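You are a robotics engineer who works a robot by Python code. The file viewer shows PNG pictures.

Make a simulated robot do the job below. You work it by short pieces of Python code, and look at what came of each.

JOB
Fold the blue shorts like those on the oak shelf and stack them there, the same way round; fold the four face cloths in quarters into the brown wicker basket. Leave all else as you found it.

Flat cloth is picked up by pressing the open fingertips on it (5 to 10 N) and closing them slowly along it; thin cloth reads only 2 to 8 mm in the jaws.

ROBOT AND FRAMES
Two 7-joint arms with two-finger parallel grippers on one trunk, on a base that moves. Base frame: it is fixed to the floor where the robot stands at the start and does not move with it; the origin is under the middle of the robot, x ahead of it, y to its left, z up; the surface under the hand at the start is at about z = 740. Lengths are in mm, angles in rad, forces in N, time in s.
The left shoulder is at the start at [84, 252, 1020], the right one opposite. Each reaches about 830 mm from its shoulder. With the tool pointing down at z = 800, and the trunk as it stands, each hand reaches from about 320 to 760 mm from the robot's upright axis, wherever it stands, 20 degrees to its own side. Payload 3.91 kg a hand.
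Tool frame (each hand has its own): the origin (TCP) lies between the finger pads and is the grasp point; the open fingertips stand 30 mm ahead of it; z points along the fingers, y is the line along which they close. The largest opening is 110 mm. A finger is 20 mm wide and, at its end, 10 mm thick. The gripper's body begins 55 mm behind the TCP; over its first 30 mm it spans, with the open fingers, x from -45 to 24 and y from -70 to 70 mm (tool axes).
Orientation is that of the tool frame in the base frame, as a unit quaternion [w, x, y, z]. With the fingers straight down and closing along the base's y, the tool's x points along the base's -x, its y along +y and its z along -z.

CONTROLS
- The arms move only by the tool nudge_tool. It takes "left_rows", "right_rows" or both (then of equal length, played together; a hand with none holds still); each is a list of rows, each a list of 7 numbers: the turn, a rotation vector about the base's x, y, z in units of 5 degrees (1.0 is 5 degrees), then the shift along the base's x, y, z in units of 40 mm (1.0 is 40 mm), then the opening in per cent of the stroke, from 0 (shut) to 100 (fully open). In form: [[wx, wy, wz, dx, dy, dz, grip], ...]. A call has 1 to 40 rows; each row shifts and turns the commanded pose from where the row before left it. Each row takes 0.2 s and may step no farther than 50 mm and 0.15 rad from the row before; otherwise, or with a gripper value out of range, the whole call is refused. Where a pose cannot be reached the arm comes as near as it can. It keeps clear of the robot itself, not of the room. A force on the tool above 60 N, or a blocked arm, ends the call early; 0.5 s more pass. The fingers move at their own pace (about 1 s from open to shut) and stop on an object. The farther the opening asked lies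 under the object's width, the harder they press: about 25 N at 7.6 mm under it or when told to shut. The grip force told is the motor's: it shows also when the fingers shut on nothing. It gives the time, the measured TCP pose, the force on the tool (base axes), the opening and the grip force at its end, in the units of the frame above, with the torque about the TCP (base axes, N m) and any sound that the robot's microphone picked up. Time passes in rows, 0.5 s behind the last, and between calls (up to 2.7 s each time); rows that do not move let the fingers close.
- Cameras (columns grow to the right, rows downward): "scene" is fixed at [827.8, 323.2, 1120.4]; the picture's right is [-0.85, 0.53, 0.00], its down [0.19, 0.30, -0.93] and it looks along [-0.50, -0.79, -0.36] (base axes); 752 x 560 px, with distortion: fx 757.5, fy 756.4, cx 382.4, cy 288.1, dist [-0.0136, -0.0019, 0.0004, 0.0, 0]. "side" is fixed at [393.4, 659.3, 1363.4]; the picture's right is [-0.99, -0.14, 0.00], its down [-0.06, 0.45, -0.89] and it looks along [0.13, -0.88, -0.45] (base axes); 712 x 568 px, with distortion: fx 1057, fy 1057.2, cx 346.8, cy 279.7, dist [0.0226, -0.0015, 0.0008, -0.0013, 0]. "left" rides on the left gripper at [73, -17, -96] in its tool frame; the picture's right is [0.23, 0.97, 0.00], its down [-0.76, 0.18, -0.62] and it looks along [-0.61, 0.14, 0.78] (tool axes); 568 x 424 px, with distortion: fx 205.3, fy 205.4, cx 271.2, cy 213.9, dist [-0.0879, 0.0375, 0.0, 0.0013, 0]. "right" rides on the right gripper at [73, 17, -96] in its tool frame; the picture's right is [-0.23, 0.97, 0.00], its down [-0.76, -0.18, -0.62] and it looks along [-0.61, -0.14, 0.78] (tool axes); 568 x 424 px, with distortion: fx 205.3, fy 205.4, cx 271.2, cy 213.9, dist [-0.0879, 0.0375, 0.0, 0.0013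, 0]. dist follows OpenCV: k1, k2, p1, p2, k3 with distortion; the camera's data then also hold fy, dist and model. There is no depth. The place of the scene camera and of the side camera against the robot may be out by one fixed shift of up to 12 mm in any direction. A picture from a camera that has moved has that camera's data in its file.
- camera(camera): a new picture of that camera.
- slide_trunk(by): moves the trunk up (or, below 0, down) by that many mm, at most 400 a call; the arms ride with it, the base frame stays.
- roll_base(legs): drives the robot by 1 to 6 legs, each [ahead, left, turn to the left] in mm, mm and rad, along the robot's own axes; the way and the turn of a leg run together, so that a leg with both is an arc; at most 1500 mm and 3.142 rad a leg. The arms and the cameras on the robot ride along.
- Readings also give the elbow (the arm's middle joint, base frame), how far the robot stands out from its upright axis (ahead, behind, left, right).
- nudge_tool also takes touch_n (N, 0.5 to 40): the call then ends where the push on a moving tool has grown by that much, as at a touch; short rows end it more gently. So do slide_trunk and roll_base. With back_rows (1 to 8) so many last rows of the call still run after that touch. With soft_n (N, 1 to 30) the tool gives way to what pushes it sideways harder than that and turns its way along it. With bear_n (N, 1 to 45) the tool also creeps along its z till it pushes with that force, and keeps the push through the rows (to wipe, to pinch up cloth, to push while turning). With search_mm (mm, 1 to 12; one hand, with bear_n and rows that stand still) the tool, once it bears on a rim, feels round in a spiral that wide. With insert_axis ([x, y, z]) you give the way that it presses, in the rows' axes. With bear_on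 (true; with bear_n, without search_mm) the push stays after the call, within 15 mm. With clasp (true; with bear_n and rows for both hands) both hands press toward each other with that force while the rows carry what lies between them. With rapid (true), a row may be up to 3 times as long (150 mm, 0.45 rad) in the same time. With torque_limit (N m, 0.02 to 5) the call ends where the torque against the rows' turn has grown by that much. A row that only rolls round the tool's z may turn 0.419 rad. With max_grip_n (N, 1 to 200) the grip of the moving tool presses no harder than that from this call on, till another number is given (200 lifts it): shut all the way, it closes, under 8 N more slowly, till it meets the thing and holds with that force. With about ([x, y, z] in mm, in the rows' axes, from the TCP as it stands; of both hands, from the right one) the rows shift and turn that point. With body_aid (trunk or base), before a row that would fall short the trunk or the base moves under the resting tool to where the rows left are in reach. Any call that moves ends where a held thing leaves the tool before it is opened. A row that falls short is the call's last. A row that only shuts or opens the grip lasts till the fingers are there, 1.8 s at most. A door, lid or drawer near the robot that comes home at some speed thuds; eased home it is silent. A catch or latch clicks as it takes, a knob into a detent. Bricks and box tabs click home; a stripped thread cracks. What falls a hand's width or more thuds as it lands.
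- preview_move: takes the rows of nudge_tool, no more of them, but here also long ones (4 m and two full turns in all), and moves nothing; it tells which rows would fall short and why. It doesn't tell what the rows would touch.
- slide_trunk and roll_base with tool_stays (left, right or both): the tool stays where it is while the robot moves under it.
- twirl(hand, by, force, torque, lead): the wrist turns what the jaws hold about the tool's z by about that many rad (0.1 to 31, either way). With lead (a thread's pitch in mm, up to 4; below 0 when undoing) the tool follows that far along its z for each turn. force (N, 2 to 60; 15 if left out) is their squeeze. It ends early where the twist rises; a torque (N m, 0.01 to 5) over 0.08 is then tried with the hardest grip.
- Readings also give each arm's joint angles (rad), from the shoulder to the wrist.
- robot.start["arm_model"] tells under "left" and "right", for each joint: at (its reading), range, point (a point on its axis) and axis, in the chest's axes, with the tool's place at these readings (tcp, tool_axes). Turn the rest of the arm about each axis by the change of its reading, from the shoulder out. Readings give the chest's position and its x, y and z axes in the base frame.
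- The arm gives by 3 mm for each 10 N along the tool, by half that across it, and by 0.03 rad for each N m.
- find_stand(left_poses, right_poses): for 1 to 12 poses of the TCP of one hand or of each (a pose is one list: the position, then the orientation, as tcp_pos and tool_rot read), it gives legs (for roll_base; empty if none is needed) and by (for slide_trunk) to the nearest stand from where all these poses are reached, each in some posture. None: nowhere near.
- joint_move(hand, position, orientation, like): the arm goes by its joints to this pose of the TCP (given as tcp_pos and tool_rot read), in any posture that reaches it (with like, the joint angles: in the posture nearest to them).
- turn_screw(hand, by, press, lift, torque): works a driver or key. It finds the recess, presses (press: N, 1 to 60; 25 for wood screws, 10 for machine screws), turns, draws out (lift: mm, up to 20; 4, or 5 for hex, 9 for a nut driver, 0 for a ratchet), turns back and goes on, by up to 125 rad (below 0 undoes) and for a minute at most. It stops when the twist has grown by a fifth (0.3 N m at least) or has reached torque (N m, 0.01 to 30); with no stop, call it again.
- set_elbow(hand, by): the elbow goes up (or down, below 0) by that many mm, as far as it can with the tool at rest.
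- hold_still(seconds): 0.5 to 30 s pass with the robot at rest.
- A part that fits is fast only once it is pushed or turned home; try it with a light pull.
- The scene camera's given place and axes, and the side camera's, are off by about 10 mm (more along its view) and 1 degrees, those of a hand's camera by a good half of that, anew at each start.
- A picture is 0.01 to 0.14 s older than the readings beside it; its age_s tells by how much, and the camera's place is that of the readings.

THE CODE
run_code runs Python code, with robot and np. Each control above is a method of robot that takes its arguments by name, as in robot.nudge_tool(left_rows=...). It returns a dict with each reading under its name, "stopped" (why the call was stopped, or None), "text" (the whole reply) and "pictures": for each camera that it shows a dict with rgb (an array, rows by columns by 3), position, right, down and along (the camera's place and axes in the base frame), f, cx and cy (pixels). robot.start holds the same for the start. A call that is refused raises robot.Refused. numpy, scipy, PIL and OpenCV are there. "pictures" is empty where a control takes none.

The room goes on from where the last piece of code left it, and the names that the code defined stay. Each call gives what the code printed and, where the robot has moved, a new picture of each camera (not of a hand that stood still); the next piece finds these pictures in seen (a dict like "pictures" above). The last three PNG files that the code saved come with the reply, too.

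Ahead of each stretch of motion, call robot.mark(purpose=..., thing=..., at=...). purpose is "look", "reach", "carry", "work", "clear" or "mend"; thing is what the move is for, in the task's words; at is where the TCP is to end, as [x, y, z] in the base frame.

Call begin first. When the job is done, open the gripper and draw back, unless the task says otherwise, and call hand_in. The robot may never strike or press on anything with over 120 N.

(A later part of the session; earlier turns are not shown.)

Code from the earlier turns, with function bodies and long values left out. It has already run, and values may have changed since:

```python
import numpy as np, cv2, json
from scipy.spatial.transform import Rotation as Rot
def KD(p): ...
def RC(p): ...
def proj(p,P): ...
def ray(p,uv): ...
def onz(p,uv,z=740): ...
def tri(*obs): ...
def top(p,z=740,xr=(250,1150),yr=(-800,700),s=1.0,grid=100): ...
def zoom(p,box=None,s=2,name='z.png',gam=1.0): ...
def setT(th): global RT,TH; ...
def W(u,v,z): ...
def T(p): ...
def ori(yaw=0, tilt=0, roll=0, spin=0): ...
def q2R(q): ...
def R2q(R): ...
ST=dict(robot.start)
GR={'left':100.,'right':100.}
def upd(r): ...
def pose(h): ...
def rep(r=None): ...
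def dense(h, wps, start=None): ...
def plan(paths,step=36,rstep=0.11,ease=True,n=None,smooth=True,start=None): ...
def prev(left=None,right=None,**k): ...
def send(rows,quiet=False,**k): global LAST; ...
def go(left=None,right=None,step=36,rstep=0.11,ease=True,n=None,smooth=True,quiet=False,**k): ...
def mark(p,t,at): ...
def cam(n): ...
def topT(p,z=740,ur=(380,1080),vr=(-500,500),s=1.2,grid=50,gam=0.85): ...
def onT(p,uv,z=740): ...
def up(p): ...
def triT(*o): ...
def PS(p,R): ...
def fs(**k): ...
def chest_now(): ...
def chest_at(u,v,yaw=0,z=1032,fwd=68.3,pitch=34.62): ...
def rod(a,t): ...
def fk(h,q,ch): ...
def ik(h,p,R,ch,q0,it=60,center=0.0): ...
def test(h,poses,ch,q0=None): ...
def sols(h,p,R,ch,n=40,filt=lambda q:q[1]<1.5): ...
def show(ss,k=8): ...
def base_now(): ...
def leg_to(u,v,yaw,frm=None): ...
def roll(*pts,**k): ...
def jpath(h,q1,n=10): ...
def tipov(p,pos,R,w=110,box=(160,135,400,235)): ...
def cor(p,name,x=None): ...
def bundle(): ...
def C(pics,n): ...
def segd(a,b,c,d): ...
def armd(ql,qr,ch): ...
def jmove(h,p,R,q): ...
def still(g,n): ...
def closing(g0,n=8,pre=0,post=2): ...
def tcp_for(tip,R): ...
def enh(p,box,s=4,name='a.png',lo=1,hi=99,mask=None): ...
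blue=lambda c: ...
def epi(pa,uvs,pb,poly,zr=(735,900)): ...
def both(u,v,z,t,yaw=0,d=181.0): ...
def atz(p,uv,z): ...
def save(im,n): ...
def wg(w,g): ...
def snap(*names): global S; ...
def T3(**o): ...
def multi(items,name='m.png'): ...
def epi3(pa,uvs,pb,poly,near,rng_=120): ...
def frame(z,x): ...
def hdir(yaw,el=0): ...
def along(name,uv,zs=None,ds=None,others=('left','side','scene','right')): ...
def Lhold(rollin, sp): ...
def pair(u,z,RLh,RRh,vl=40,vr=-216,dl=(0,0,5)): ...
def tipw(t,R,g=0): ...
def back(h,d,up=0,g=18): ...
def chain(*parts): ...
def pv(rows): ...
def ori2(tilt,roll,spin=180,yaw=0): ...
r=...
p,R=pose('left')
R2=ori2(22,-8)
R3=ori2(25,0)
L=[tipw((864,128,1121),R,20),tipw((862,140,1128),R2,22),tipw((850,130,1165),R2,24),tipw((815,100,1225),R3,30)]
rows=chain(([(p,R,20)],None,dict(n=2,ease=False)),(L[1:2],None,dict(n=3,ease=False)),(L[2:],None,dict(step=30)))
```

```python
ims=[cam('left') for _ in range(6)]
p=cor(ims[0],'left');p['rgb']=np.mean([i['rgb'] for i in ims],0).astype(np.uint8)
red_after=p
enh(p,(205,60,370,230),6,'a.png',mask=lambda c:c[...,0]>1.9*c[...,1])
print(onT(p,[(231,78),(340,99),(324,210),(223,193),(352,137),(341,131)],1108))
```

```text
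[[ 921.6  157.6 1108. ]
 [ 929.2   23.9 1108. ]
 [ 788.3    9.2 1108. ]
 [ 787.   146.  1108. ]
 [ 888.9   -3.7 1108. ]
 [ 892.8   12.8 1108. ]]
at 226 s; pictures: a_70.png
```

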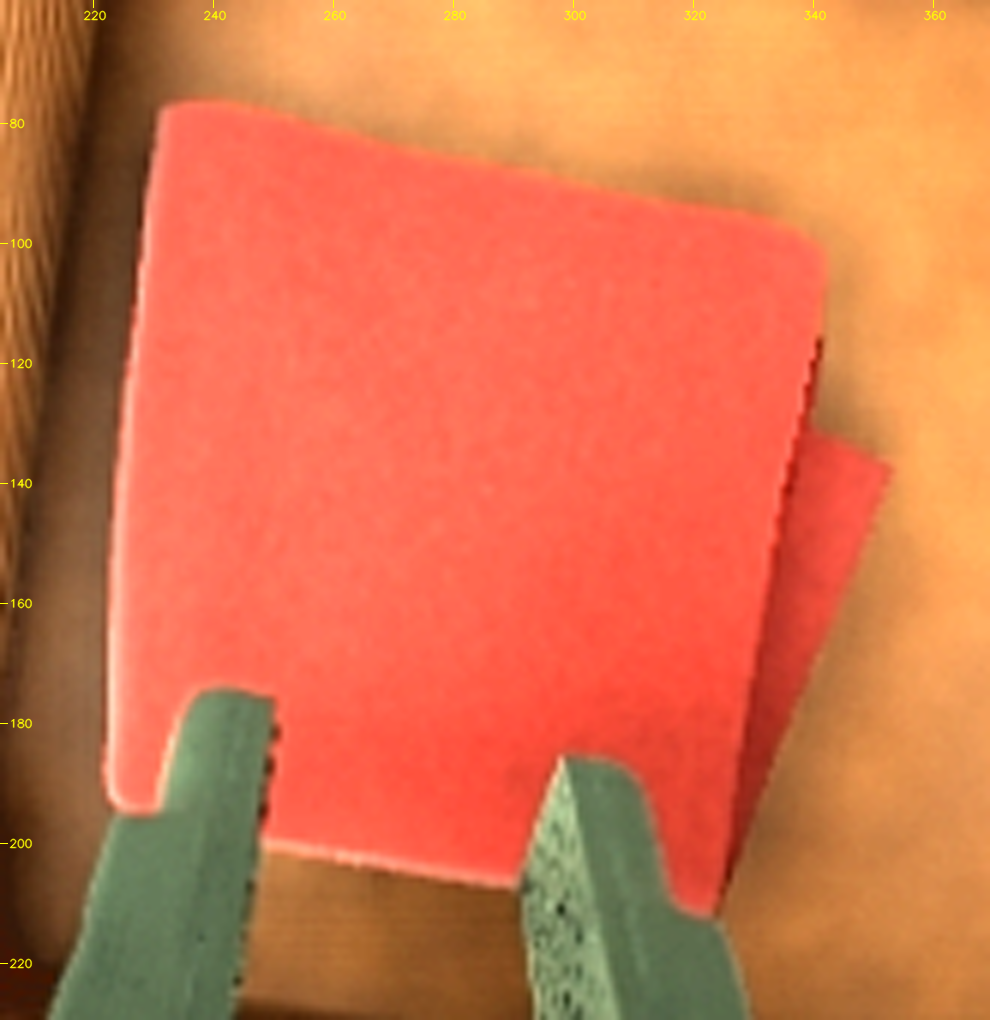

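```python
R=ori(0,25,0,180)
L=[tipw((660,160,1215),ori(0,28,0,180),40),tipw((570,270,1080),R,45),tipw((525,350,880),ori(0,22,0,180),45)]
r=prev(L)
if 'fall short' not in r['text']:
    mark('reach','pink face cloth',L[-1][0]);go(L,step=44)
    ims=[cam('left') for _ in range(4)]
    p=cor(ims[0],'left');p['rgb']=np.mean([i['rgb'] for i in ims],0).astype(np.uint8);pk1=p
    zoom(p,None,2.5,'z.png')
    save(topT(p,750,(400,850),(200,520),3,50),'t.png')
```

```text
18 rows: every row is in reach
t 230.3 stopped: None
  left uvz [514.8 350.2 908.9] z [ 0.37  0.   -0.93] y [ 0. -1. -0.] F [ 0.2 -0.8 -0.4] w 50.0 gf 0.0 elb [ 236.4  518.6 1239.1] q [ 1.06  1.58 -1.55  2.26  0.77 -0.84 -2.14]
  right uvz [ 561.  -370.5  950.2] z [-0.01  0.57 -0.82] y [-1.   -0.01  0.01] F [-0.2 -0.1 -0.2] w 75.3 gf 0.1 elb [ 326.5 -632.5 1232.1] q [ 1.6   1.32 -1.9   1.95  1.99 -0.87 -1.23]
at 230 s; pictures: scene, left, side, z_71.png, t_72.png
```

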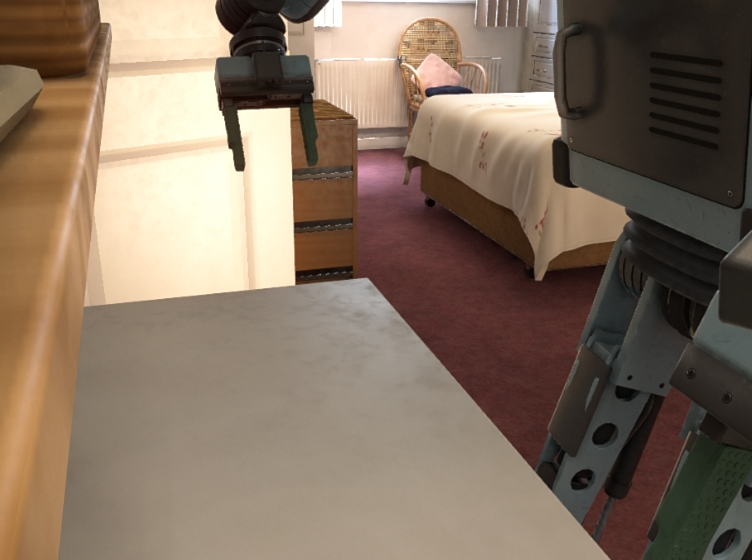

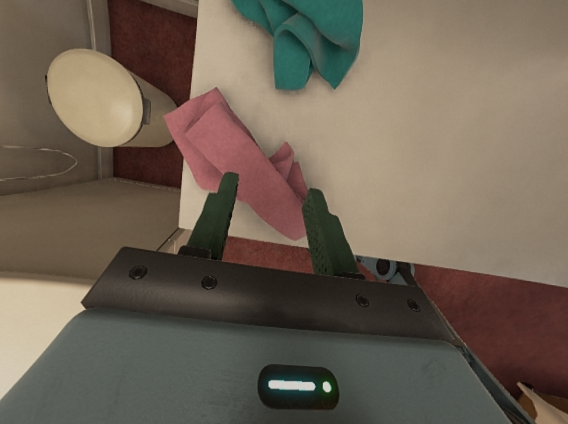

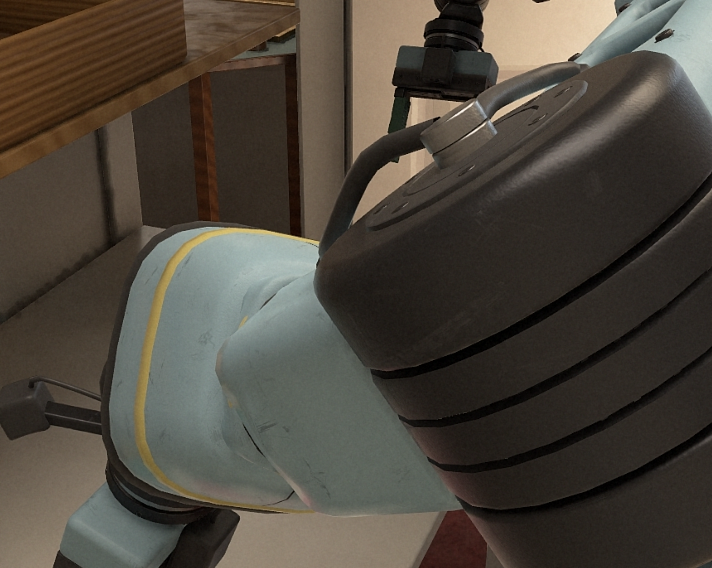

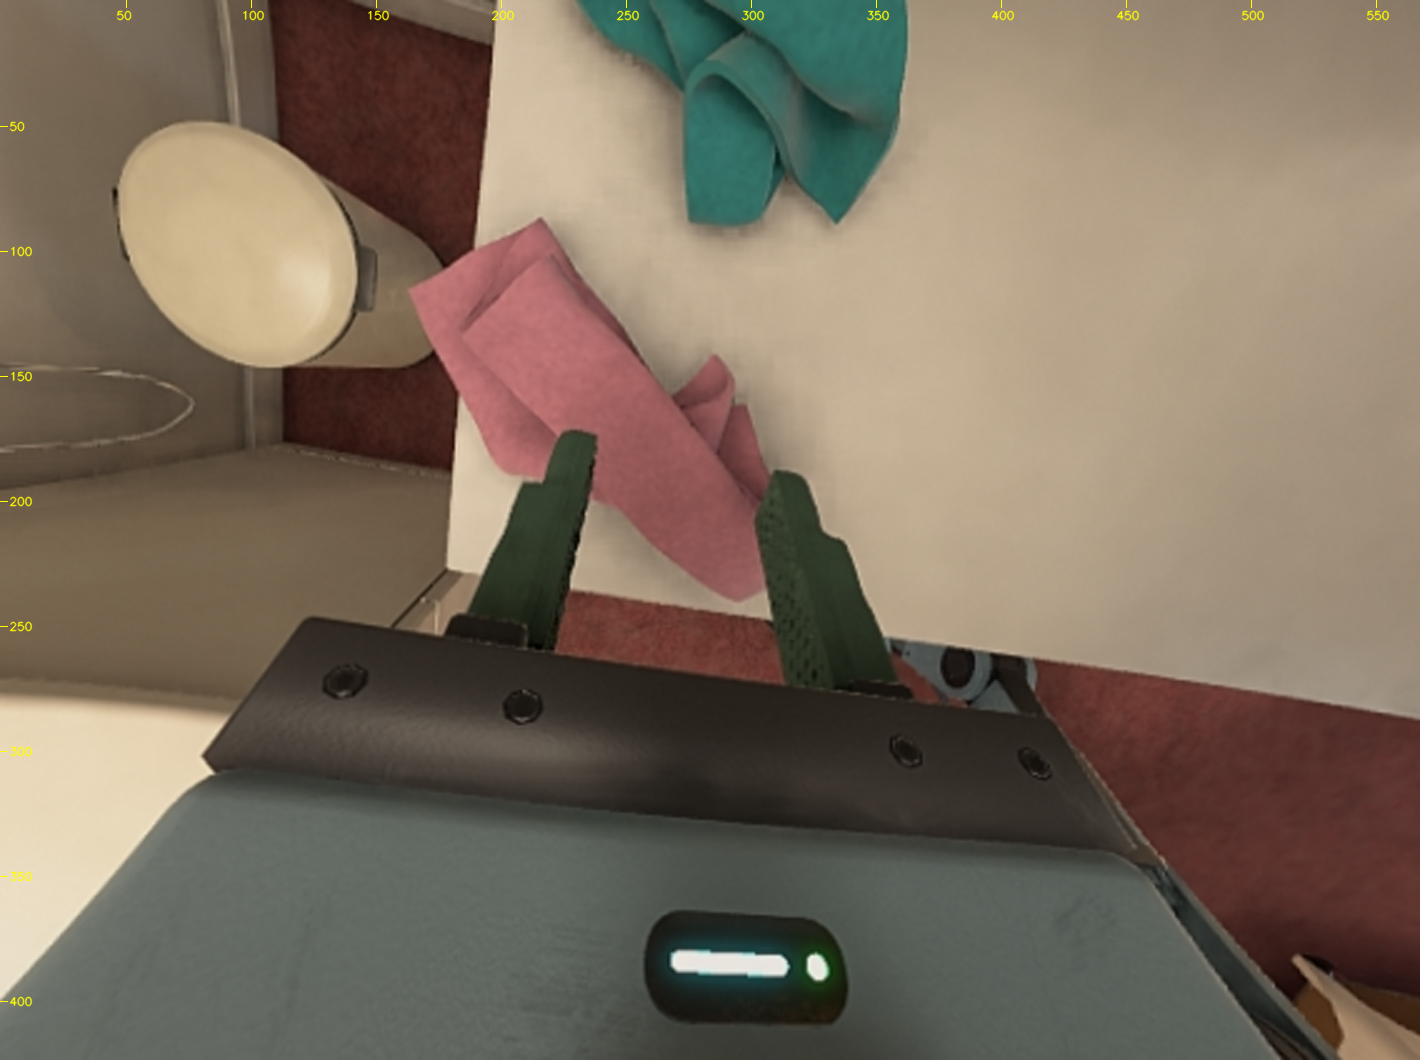

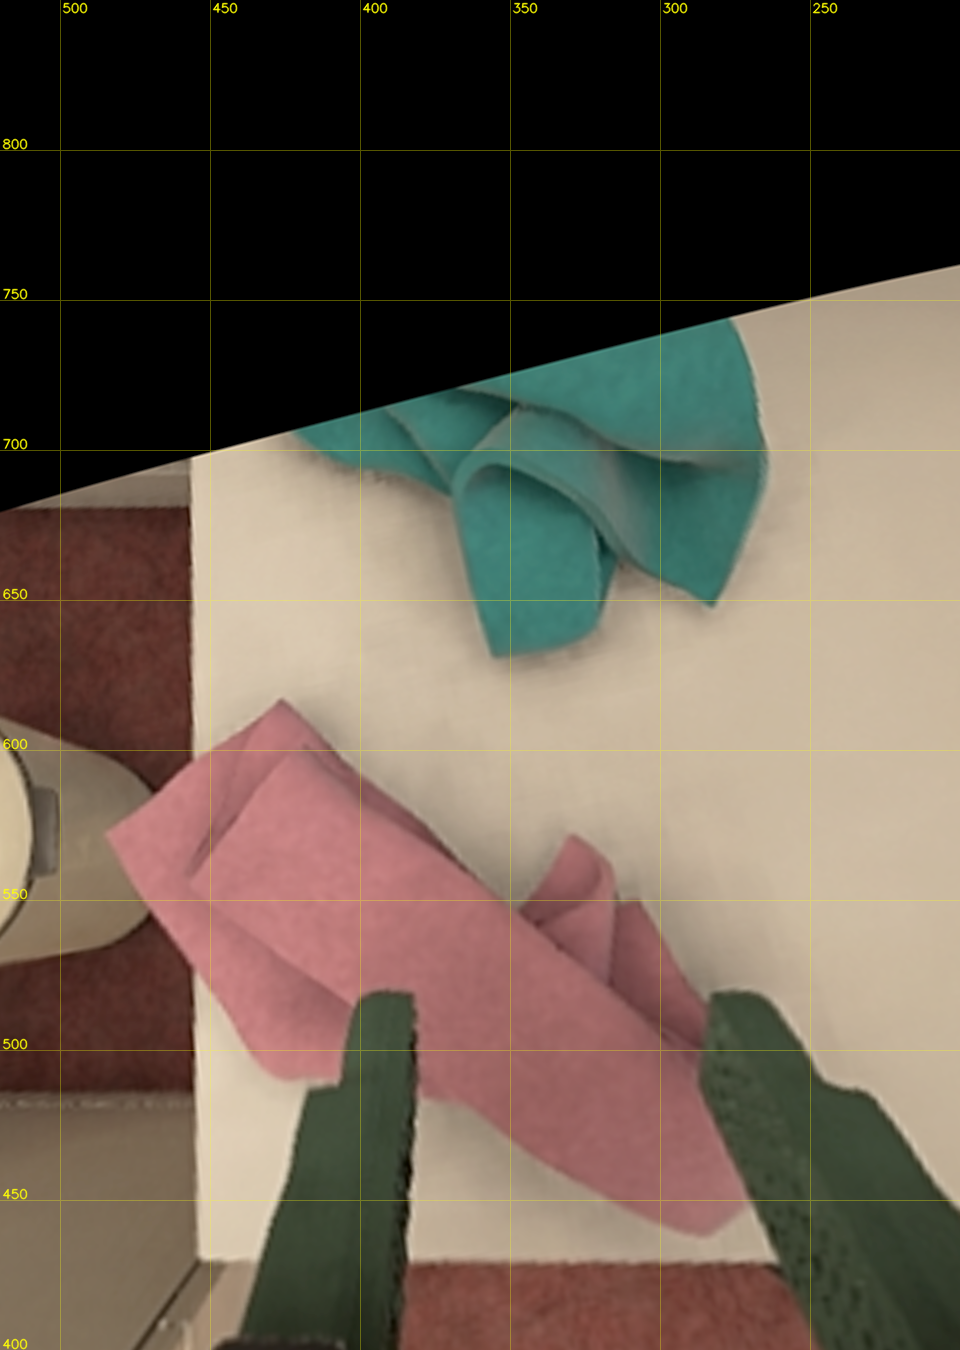

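```python
enh(pk1,(150,70,330,250),6,'a.png',mask=lambda c:c[...,0]>1.45*c[...,1])
enh(pk1,(220,0,380,100),6,'b.png',mask=lambda c:c[...,1]>1.45*c[...,0])
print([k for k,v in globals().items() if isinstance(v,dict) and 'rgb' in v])
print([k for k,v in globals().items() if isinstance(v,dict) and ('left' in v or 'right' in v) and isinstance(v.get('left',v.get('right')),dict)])
print(T(pk1['position']))
```

```text
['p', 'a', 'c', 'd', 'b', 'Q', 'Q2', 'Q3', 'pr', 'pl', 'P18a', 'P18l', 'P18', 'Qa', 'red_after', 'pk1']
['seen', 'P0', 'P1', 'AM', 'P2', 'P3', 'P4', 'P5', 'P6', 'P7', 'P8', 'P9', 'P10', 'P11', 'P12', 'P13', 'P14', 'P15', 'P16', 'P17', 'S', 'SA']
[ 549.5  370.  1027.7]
at 230 s; pictures: a_73.png, b_74.png
```

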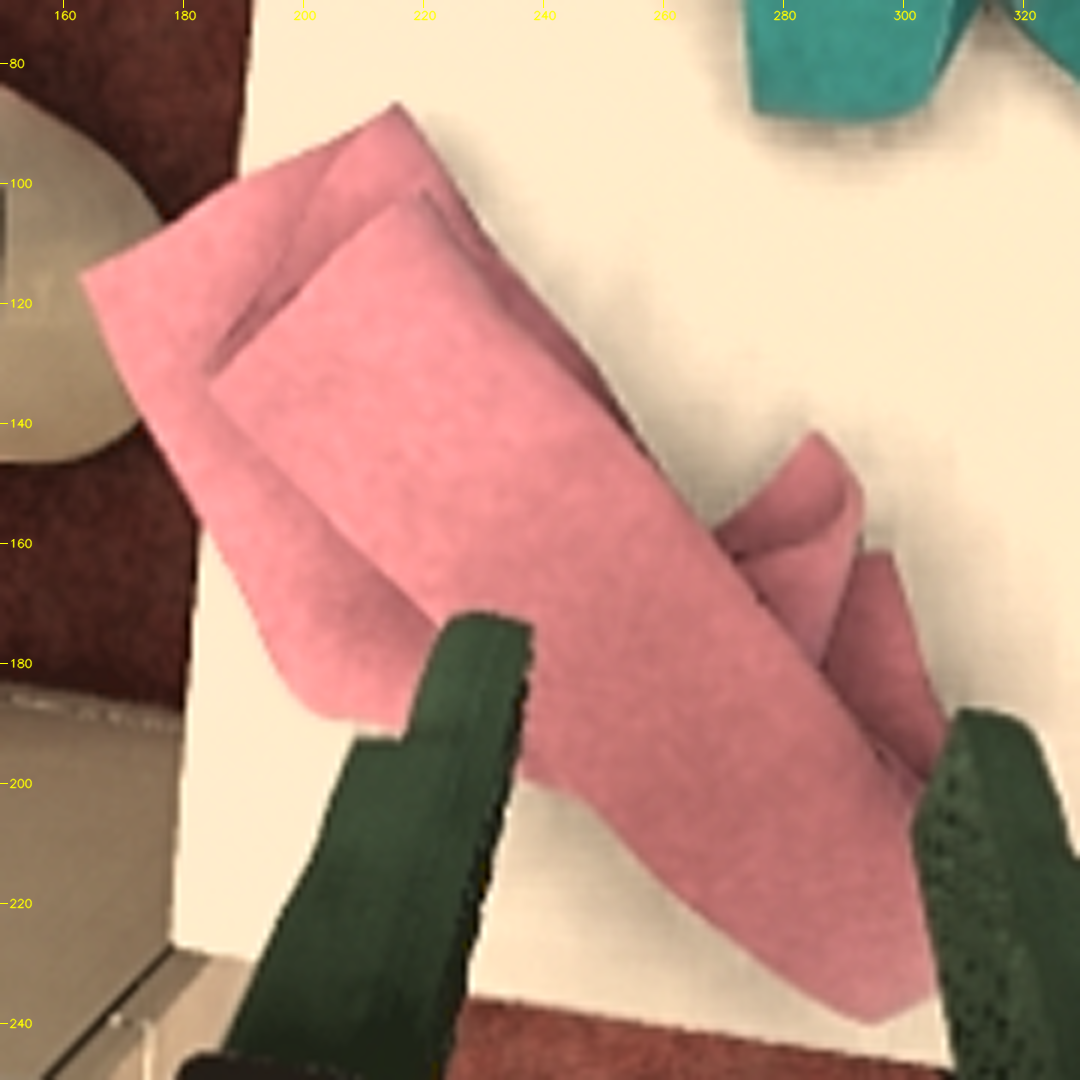

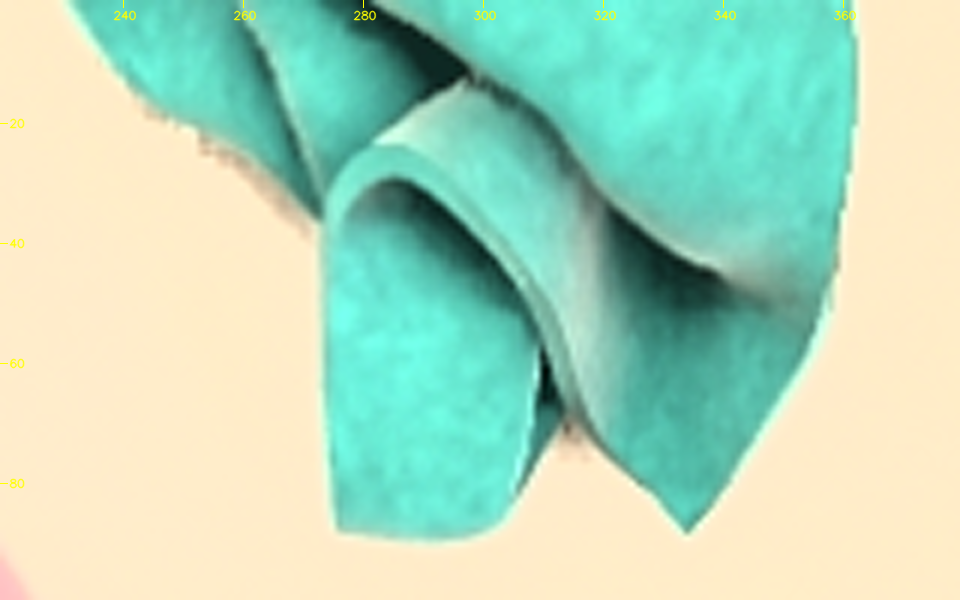

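```python
print(onT(pk1,[(163,115),(216,87),(200,187),(184,133),(188,105),(183,155)],742), onT(pk1,[(189,98),(183,160),(179,226)],739))
print([ (j['range']) for j in robot.start['arm_model']['left']['joints']] if 'joints' in robot.start['arm_model']['left'] else robot.start['arm_model']['left'].keys())
for yaw,el in[(-60,-45),(-50,-40),(-70,-50)]:
    R=frame(hdir(yaw,el),hdir(yaw+90,0))
    g=tipw((570,467,737),R,22);pre=(g[0]-R.apply([0,0,55]),R,26)
    print(yaw,el);test('left',[pre[:2],g[:2]],chest_now());prev([pre,g])
```

```text
[[573.4 488.2 742. ]
 [618.7 427.7 742. ]
 [490.5 431.6 742. ]
 [556.8 460.1 742. ]
 [591.2 458.8 742. ]
 [529.  458.5 742. ]] [[600.  459.5 739. ]
 [522.2 458.7 739. ]
 [427.2 456.3 739. ]]
dict_keys(['at', 'range', 'point', 'axis', 'slides', 'tcp', 'tool_axes', 'ax', 'pt'])
-60 -45
left [539.9 519.1 797.1] err 0.0 0.0 q [ 0.86  1.22 -1.64  0.82 -0.15  1.08 -0.68] elbow [ 306.  488. 1146.] wrist [473. 635. 932.]
left [559.4 485.4 758.2] err 0.0 0.0 q [ 0.83  1.1  -1.63  0.75 -0.13  1.02 -0.69] elbow [ 325.  469. 1116.] wrist [492. 602. 893.]
11 rows: left hand would fall short: row 4, 5, 6, 7, 8, 9 (row 4: joint 7 at its end (1 is at the shoulder); short by 19.0 mm and 0.07 rad; another posture of the arm reaches the last pose; with body_aid the robot looks for a place from which the rows are in reach)
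-50 -40
left [528.1 516.9 791.6] err 0.0 0.0 q [ 0.69  1.27 -1.51  0.92  0.05  0.98 -0.73] elbow [ 281.  495. 1146.] wrist [434. 628. 914.]
left [555.2 484.6 756.3] err 0.0 0.0 q [ 0.7   1.14 -1.52  0.84  0.03  0.93 -0.72] elbow [ 303.  476. 1114.] wrist [462. 596. 878.]
13 rows: left hand would fall short: row 5, 6, 7, 8, 9, 10, 11 (row 5: joint 7 at its end (1 is at the shoulder); short by 20.0 mm and 0.087 rad; another posture of the arm reaches the last pose; with body_aid the robot looks for a place from which the rows are in reach)
-70 -50
left [551.3 518.3 802.1] err 51.3 0.431 q [-0.04  1.01  0.05  1.15  1.71 -1.29 -2.97] elbow [ 212.  469. 1077.] wrist [462. 606. 959.]
left [563.4 485.1 760. ] err 59.8 0.437 q [ 0.01  0.99 -0.1   1.13  1.7  -1.17 -2.97] elbow [ 219.  462. 1067.] wrist [466. 579. 923.]
10 rows: left hand would fall short: row 4, 5, 6, 7, 8 (row 4: joint 7 at its end (1 is at the shoulder); short by 30.0 mm and 0.105 rad; another posture of the arm reaches the last pose; with body_aid the robot looks for a place from which the rows are in reach)
at 230 s; pictures: scene, side
```

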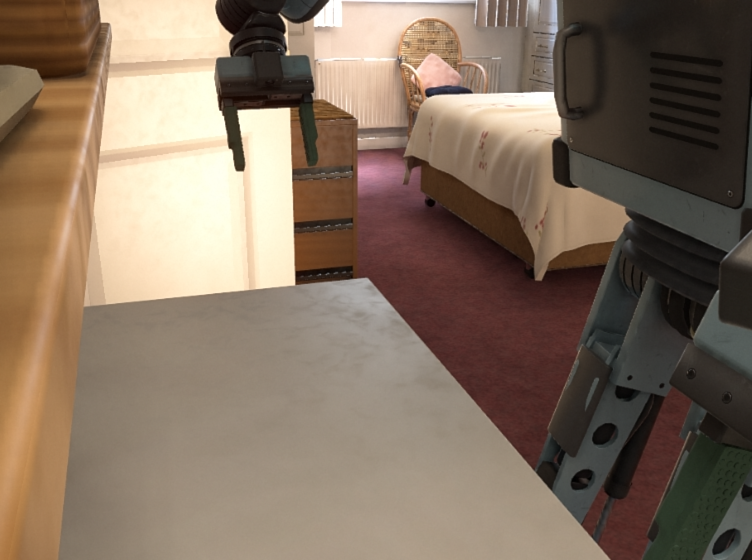

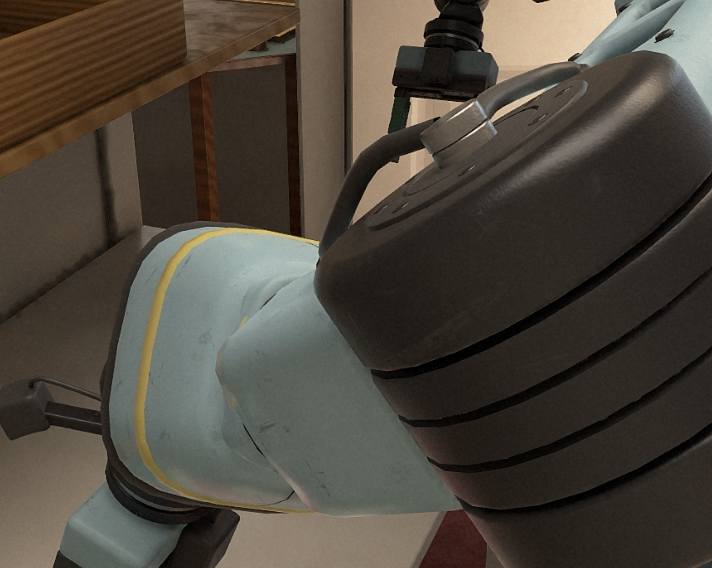

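```python
Rg=frame(hdir(-60,-45),hdir(30,0))
g=tipw((570,467,737),Rg,22);pre=(g[0]-Rg.apply([0,0,55]),Rg,26)
q0=np.array(ST['left_joint angles']);q1=test('left',[pre[:2]],chest_now())
def jpath(h,q0,q1,n=8):
    out=[]
    for t in np.linspace(0,1,n+1):
        tp,tR,pts,_=fk(h,q0+(q1-q0)*t,chest_now());out.append((tp,Rot.from_matrix(tR)));print(T(tp),T(tp+tR[:,2]*30),'elb',T(pts[3]).round())
    return out
jp=jpath('left',q0,q1)
L=[(p,R,45-19*(i+1)/8) for i,(p,R) in enumerate(jp[1:])]
prev(L)
```

```text
left [539.9 519.1 797.1] err 0.0 0.0 q [ 0.86  1.22 -1.64  0.82 -0.15  1.08 -0.68] elbow [ 306.  488. 1146.] wrist [473. 635. 932.]
[514.9 350.2 908.8] [526.1 350.3 881. ] elb [ 236.  519. 1239.]
[563.  377.1 892.2] [578.5 375.9 866.5] elb [ 247.  517. 1228.]
[599.  403.8 878.7] [617.7 401.2 855.4] elb [ 258.  515. 1218.]
[621.8 428.2 866.2] [642.5 423.5 845. ] elb [ 267.  512. 1207.]
[630.9 449.3 852.9] [652.3 442.  833.2] elb [ 276.  509. 1195.]
[626.5 467.7 838. ] [647.2 457.4 818.9] elb [ 285.  504. 1183.]
[609.  484.6 822.2] [627.6 471.2 802.8] elb [ 293.  500. 1171.]
[579.5 501.5 807.5] [594.7 485.3 787.2] elb [ 300.  494. 1158.]
[539.9 519.  797.1] [550.6 500.7 775.9] elb [ 306.  488. 1146.]
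14 rows: every row is in reach
at 230 s; pictures: scene, side
```

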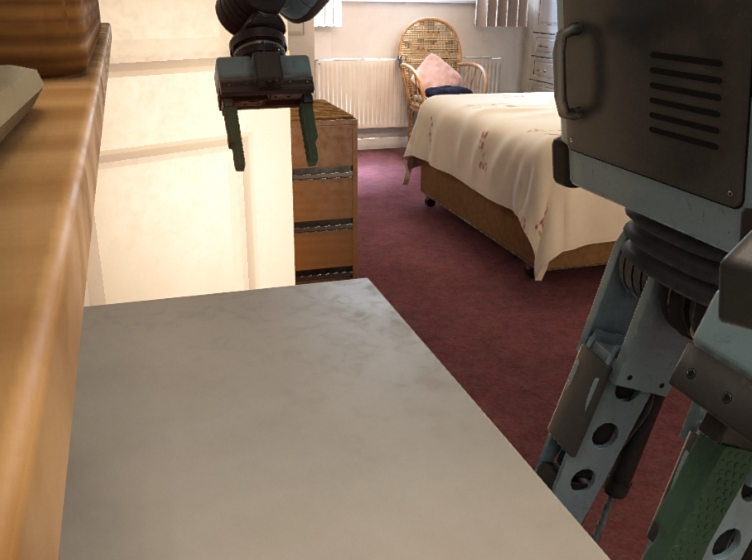

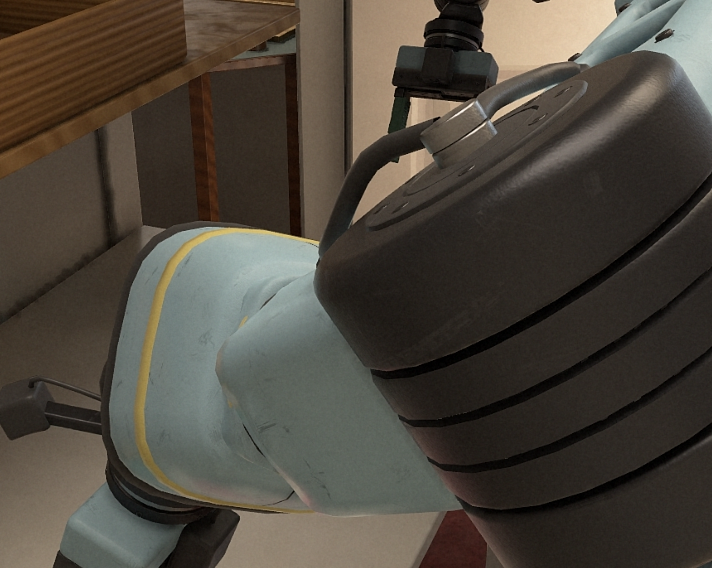

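```python
mark('reach','pink face cloth',L[-1][0]);go(L,step=40,rstep=0.13)
def avg(n,k=4):
    ims=[cam(n) for _ in range(k)]
    p=cor(ims[0],n);p['rgb']=np.mean([i['rgb'] for i in ims],0).astype(np.uint8);return p
pk2=avg('left');zoom(pk2,(120,60,420,300),4.5,'z.png')
print(proj(pk2,np.array([W(573,488,742),W(600,459.5,739),W(522,458.7,739)])))
```

```text
t 234.0 stopped: None
  left uvz [539.1 519.9 795.9] z [ 0.35 -0.61 -0.71] y [ 0.35 -0.61  0.71] F [-0.2 -0.8  0.2] w 28.1 gf 0.0 elb [ 330.3  484.2 1158.9] q [ 1.14  1.18 -2.17  0.81  0.18  1.08 -0.82]
  right uvz [ 561.  -370.5  950.1] z [-0.01  0.57 -0.82] y [-1.   -0.01  0.01] F [-0.5  0.2  0.2] w 75.3 gf 0.1 elb [ 326.5 -632.5 1232.1] q [ 1.6   1.32 -1.9   1.95  1.99 -0.87 -1.23]
[[268.67531296 151.58200733]
 [296.36141195 136.56069977]
 [254.221212   205.21189469]]
at 234 s; pictures: scene, left, side, z_75.png
```

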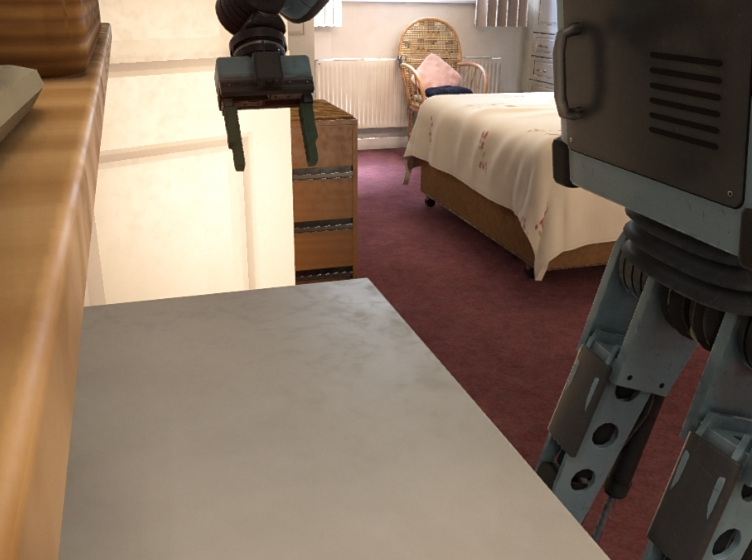

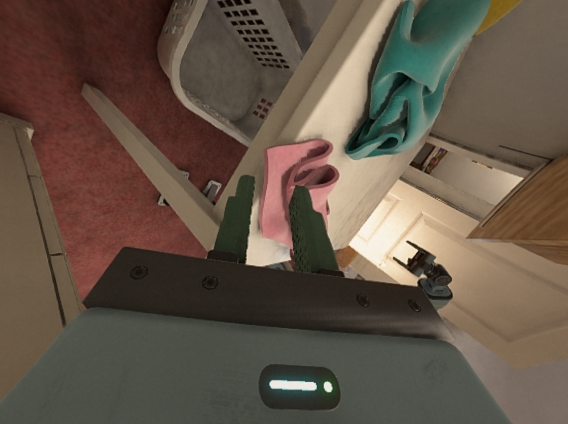

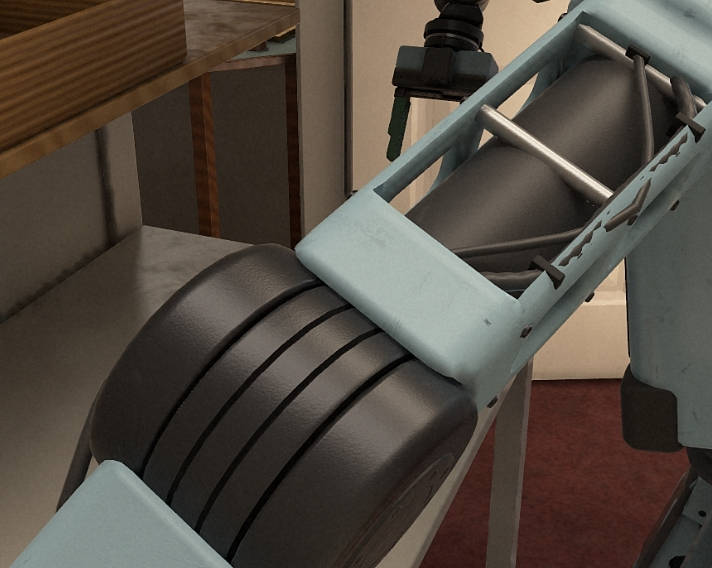

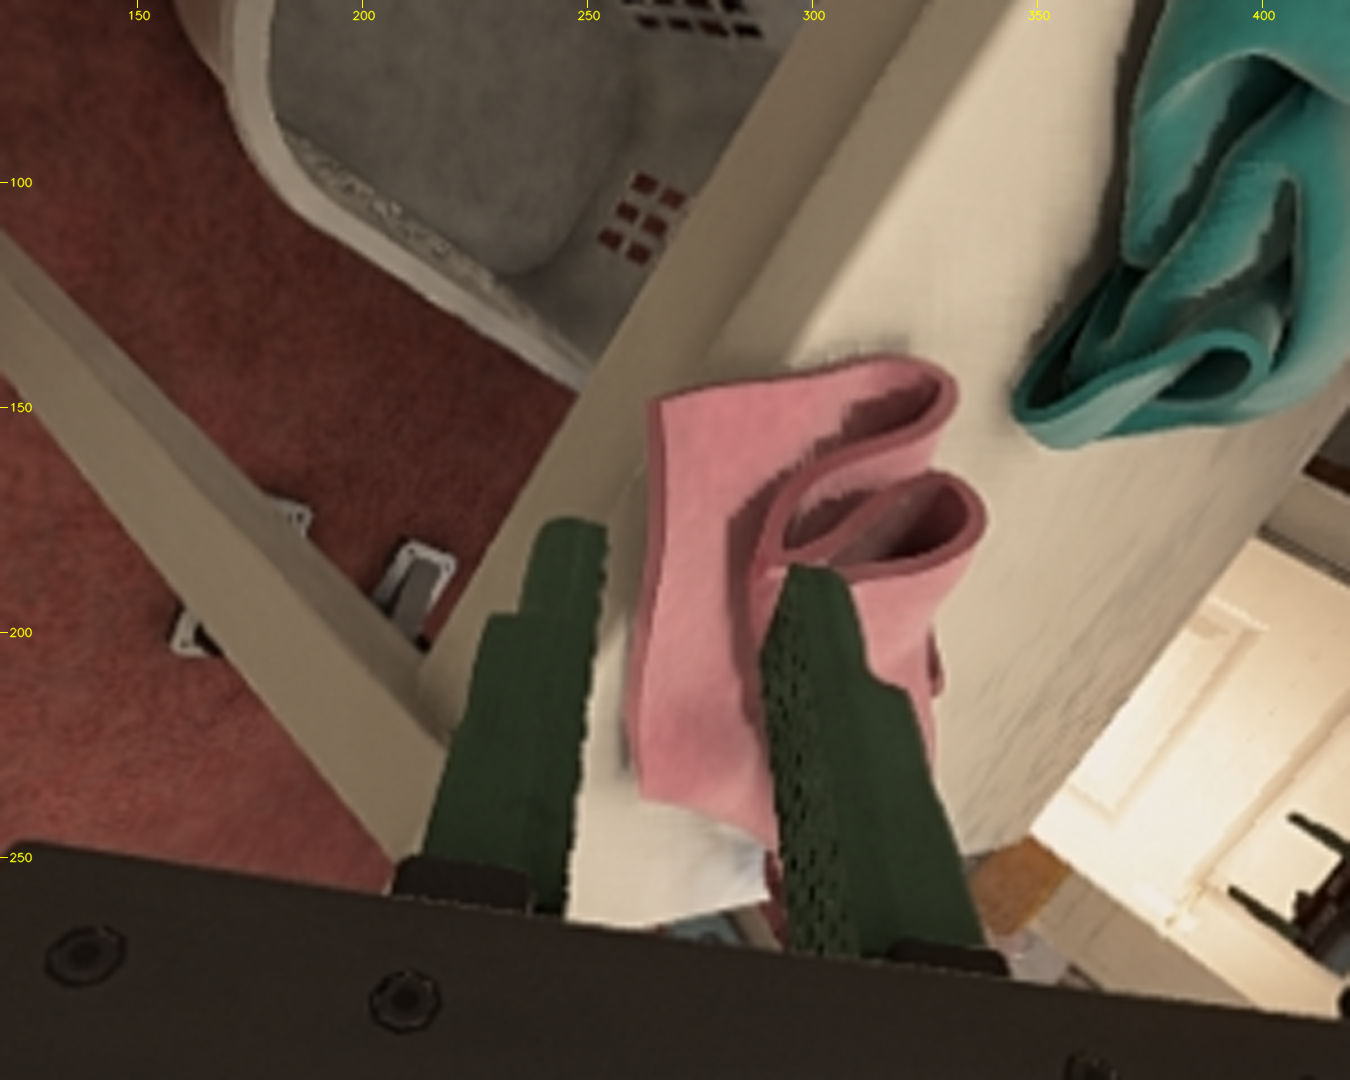

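```python
print(triT((pk1,(163,115)),(pk2,(265.5,149))))
print(triT((pk1,(184,133)),(pk2,(289,186))))
print(triT((pk1,(189,98)),(pk2,(295,141))))
print(onT(pk2,[(295,139),(330,93),(352,62),(252,205)],739))
print(onT(pk2,[(295,139),(330,93),(352,62),(252,205)],742))
for n in[(570,467,737),(570,470,737)]:
    for s in(-1,1): print(T(W(*n)+Rg.apply([0,s*12,0])))
```

```text
(array([573.6, 489.5, 738.9]), [0.2, 0.2])
(array([556.8, 454.8, 758.5]), [0.4, 0.4])
(array([597.8, 458.8, 740.2]), [1.9, 1.9])
[[597.5 459.3 739. ]
 [652.3 450.2 739. ]
 [687.6 446.6 739. ]
 [521.6 462.4 739. ]]
[[596.6 463.9 742. ]
 [650.  455.  742. ]
 [684.4 451.5 742. ]
 [522.8 466.9 742. ]]
[565.8 474.3 728.5]
[574.2 459.7 745.5]
[565.8 477.3 728.5]
[574.2 462.7 745.5]
at 234 s; pictures: none, as the robot has not moved
```

```python
L=[tipw((560,497,745),Rg,24),tipw((566,486,739),Rg,24),tipw((574,470,739.5),Rg,24)]
mark('reach','pink face cloth',L[-1][0])
rows=chain((L,None,dict(step=16)),([(L[-1][0],Rg,0)],None,dict(n=3,ease=False)))
rows['left_rows']+=still(0,1)
if pv(rows): send(rows)
zoom(avg('left'),(120,60,420,300),4,'z.png')
```

```text
9 rows: every row is in reach
t 236.5 stopped: None
  left uvz [563.8 489.1 763.1] z [ 0.36 -0.62 -0.7 ] y [ 0.35 -0.61  0.71] F [0.1 0.9 4.1] w 3.1 gf 20.9 elb [ 351.   464.2 1129.1] q [ 1.06  1.06 -2.12  0.73  0.23  1.05 -0.82]
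  right uvz [ 560.8 -370.5  949.9] z [-0.01  0.57 -0.82] y [-1.   -0.01  0.01] F [-0.4 -0.  -0.2] w 75.3 gf 0.0 elb [ 326.5 -632.5 1232.1] q [ 1.6   1.31 -1.9   1.95  1.99 -0.87 -1.23]
at 237 s; pictures: scene, left, side, z_76.png
```

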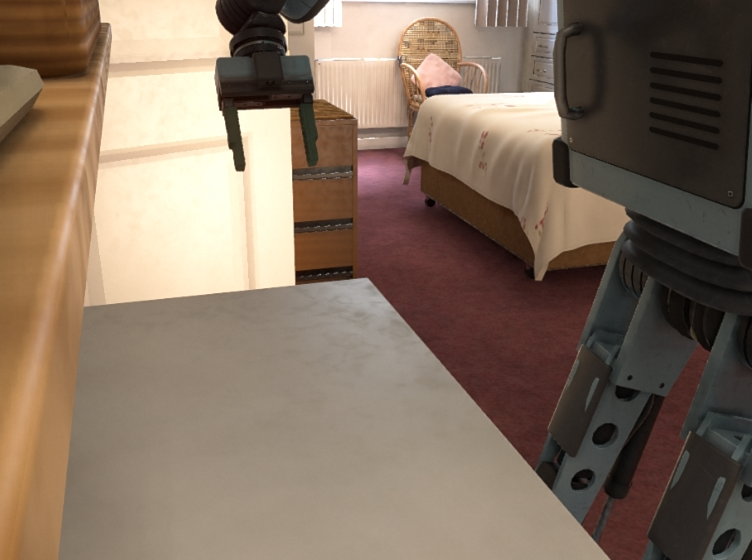

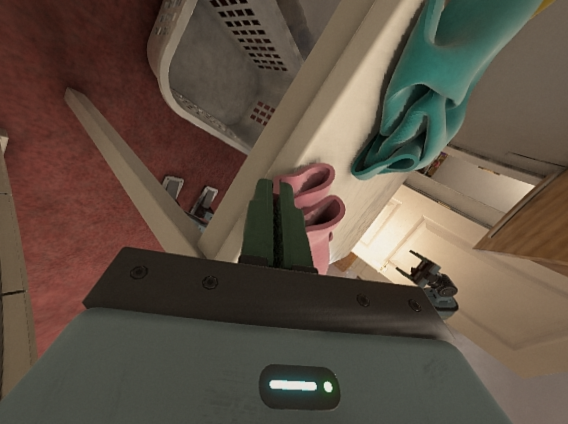

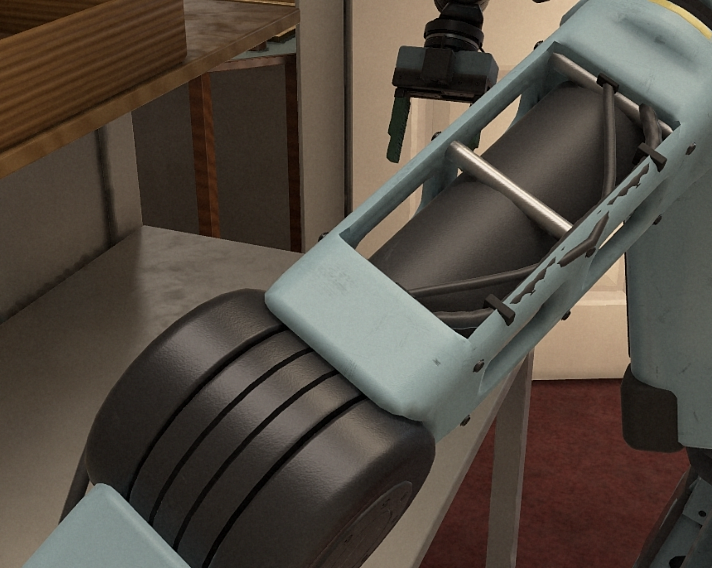

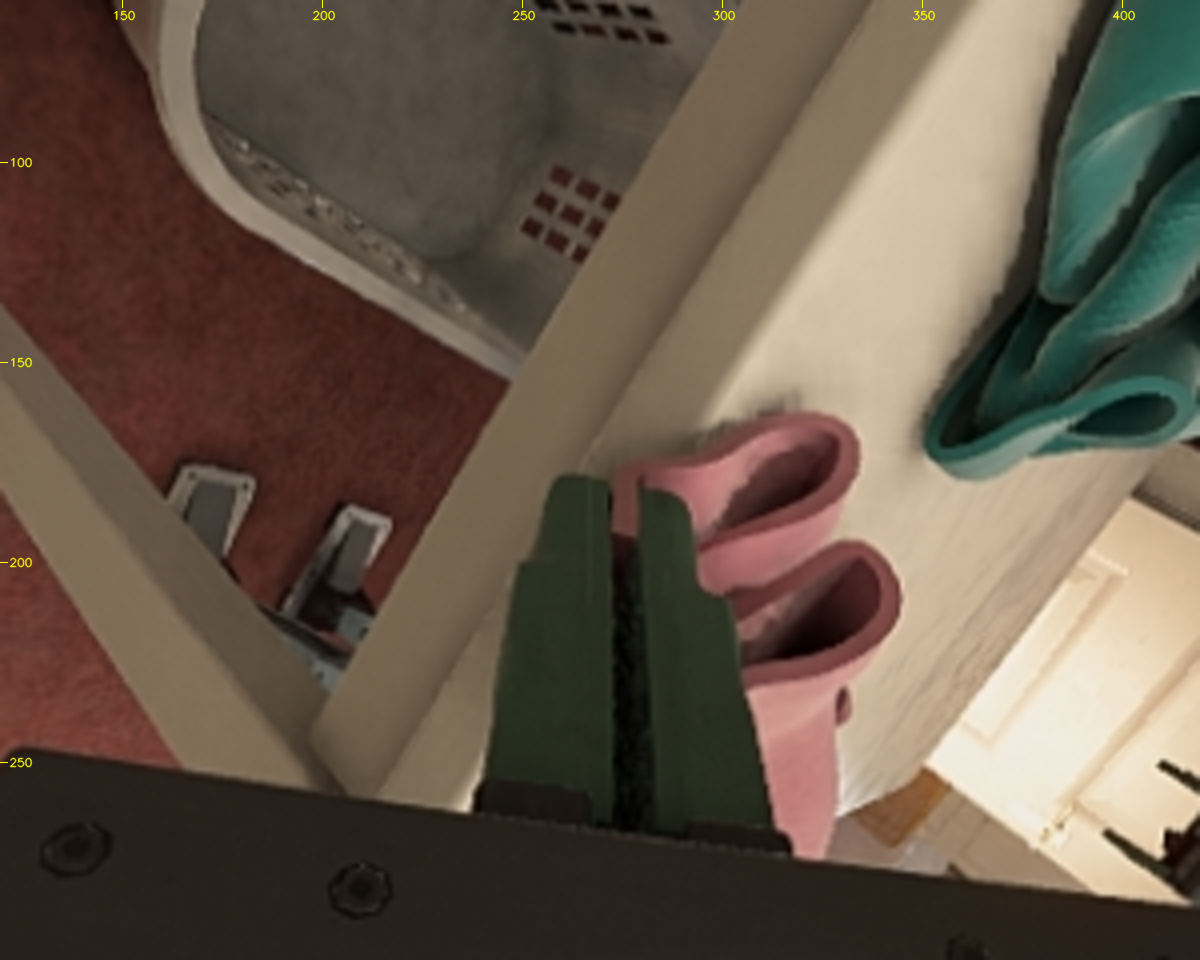

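```python
Rh=ori(0,0,-18,90);print((Rh.as_matrix().T@RT).round(2))
def slerp(A,B,f): return Rot.from_rotvec((B*A.inv()).as_rotvec()*f)*A
p,R=pose('left')
L=[tipw((574,466,800),R),tipw((575,420,935),slerp(R,Rh,0.25)),tipw((580,290,1090),slerp(R,Rh,0.6)),tipw((588,90,1135),slerp(R,Rh,0.9)),tipw((590,0,1095),Rh)]
test('left',[w[:2] for w in L],chest_now())
r=prev(L)
```

```text
[[-0.    0.95 -0.31]
 [ 1.    0.   -0.  ]
 [-0.   -0.31 -0.95]]
left [563.3 484.5 821.1] err 0.0 0.0 q [ 1.31  1.25 -2.19  1.05  0.05  0.93 -0.71] elbow [ 324.  494. 1188.] wrist [495. 601. 955.]
left [565.5 435.5 958.9] err 0.1 0.0 q [ 1.94  1.62 -2.22  1.66 -0.92  0.87  0.46] elbow [ 225.  519. 1239.] wrist [ 505.  534. 1110.]
left [ 574.   301.9 1116.9] err 0.0 0.0 q [ 2.12  1.51 -1.88  2.08 -1.27  1.24  1.7 ] elbow [ 262.  516. 1265.] wrist [ 536.  377. 1287.]
left [ 586.4   99.7 1163.3] err 0.0 0.0 q [ 2.17  0.9  -1.83  2.09 -1.19  1.2   2.6 ] elbow [ 423.  430. 1348.] wrist [ 576.  161. 1343.]
left [ 590.     9.3 1123.5] err 0.0 0.0 q [ 2.1   0.61 -1.86  2.   -1.23  1.09  2.86] elbow [ 486.  355. 1353.] wrist [ 590.   68. 1304.]
21 rows: every row is in reach
at 237 s; pictures: scene, side
```

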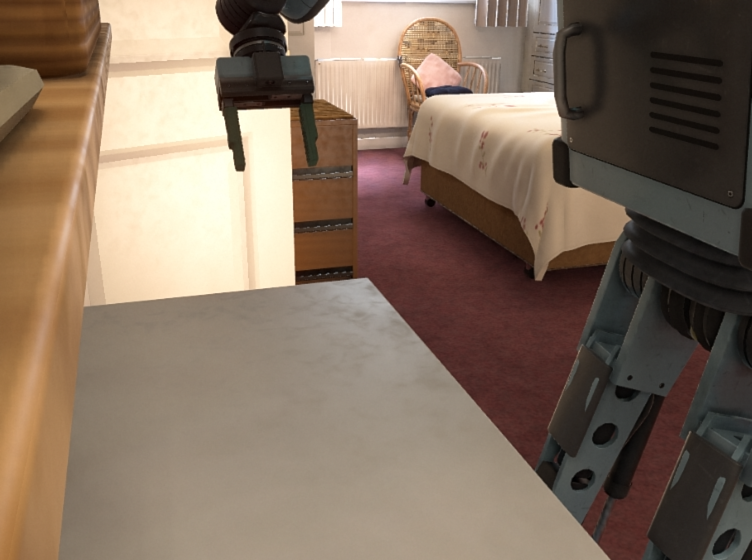

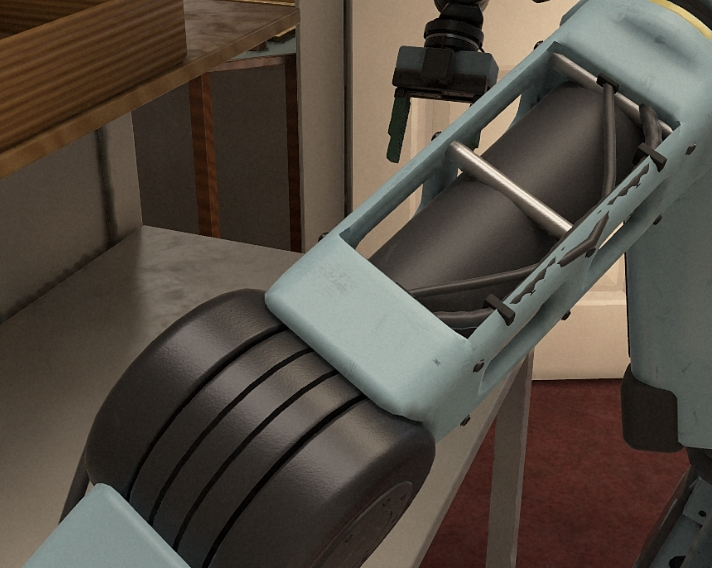

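```python
q0=np.array(ST['left_joint angles'])
qa=test('left',[tipw((574,466,790),R)[:2]],chest_now())
wb=tipw((585,200,1110),ori(0,10,-18,100))
qb=test('left',[wb[:2]],chest_now(),q0=[1.5,1.3,-1.7,2.1,1.5,-1.1,-0.7])
jp=jpath('left',qa,qb,10)
```

```text
left [563.3 484.5 811.1] err 0.0 0.0 q [ 1.27  1.22 -2.18  1.01  0.08  0.94 -0.74] elbow [ 329.  490. 1180.] wrist [495. 601. 945.]
left [ 580.   209.3 1138.1] err 0.1 0.0 q [ 1.81  1.26 -1.47  2.18  1.76 -1.36 -0.85] elbow [ 343.  494. 1270.] wrist [ 549.  268. 1316.]
[563.3 484.5 811.1] [574. 466. 790.] elb [ 329.  490. 1180.]
[637.  464.  841.7] [654.3 448.  823. ] elb [ 334.  491. 1188.]
[695.3 447.3 879.7] [717.  434.6 863.4] elb [ 338.  491. 1197.]
[736.7 430.4 919. ] [760.8 420.8 903.8] elb [ 341.  491. 1205.]
[761.3 409.  955.8] [786.1 401.9 940.5] elb [ 344.  491. 1214.]
[769.8 380.3 989.5] [794.  374.4 972.8] elb [ 345.  492. 1223.]
[ 762.3  344.2 1021.1] [ 784.7  338.1 1002. ] elb [ 346.  492. 1233.]
[ 738.6  303.4 1051.7] [ 758.   296.  1030.1] elb [ 347.  492. 1242.]
[ 698.9  263.  1082. ] [ 714.2  254.  1057.9] elb [ 346.  493. 1251.]
[ 644.7  229.6 1111.2] [ 655.   219.7 1084.9] elb [ 345.  493. 1261.]
[ 580.   209.3 1138.1] [ 584.9  200.  1110. ] elb [ 343.  494. 1270.]
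at 237 s; pictures: none, as the robot has not moved
```

```python
from scipy.optimize import least_squares
def qfor(h,wr,el,q567):
    f=lambda x:np.r_[fk(h,np.r_[x,q567],chest_now())[2][5]-W(*wr),0.2*(fk(h,np.r_[x,q567],chest_now())[2][3]-W(*el))]
    return np.r_[least_squares(f,[1.4,1.3,-1.8,1.6]).x,q567]
qm=qfor('left',(455,505,1010),(260,510,1210),[0.5,0.1,-0.8]);print(qm.round(2))
qn=qfor('left',(490,420,1160),(260,515,1250),[1.1,-0.7,-0.8]);print(qn.round(2))
jp=jpath('left',qa,qm,4)+jpath('left',qm,qn,4)[1:]+jpath('left',qn,qb,4)[1:]
L=[(p,R,0) for p,R in jp]+[tipw((590,80,1135),ori(0,3,-18,92)),tipw((590,0,1095),Rh)]
prev(L);prev(L+[tipw((590,0,1095),ori(0,0,-18,40))])
```

```text
[ 1.17  1.55 -1.82  1.69  0.5   0.1  -0.8 ]
[ 0.97  1.66 -1.18  2.09  1.1  -0.7  -0.8 ]
[563.3 484.5 811.1] [574. 466. 790.] elb [ 329.  490. 1180.]
[579.5 476.5 821.3] [594.9 460.4 801.2] elb [ 307.  500. 1190.]
[590.8 471.9 838.1] [609.6 458.8 818.8] elb [ 285.  508. 1202.]
[595.1 468.1 859.3] [615.9 458.3 840. ] elb [ 262.  514. 1215.]
[591.3 462.3 882.9] [612.7 455.6 863. ] elb [ 240.  518. 1230.]
[591.3 462.3 882.9] [612.7 455.6 863. ] elb [ 240.  518. 1230.]
[609.9 459.4 914.4] [631.7 455.5 894.1] elb [ 235.  519. 1238.]
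[616.8 450.6 944.8] [637.8 448.6 923.5] elb [ 230.  519. 1246.]
[612.8 435.1 974.1] [632.1 434.  951.2] elb [ 224.  520. 1255.]
[ 598.4  413.5 1002.3] [615.3 412.5 977.5] elb [ 220.  520. 1265.]
[ 598.4  413.5 1002.3] [615.3 412.5 977.5] elb [ 220.  520. 1265.]
[ 612.2  357.5 1024.2] [627.2 353.2 998.5] elb [ 246.  518. 1247.]
[ 615.2  300.2 1056.5] [ 627.5  292.8 1030.2] elb [ 278.  513. 1241.]
[ 604.3  248.8 1096. ] [ 613.1  239.4 1068.9] elb [ 312.  505. 1248.]
[ 580.   209.3 1138.1] [ 584.9  200.  1110. ] elb [ 343.  494. 1270.]
27 rows: every row is in reach
35 rows: every row is in reach
at 237 s; pictures: scene, side
```

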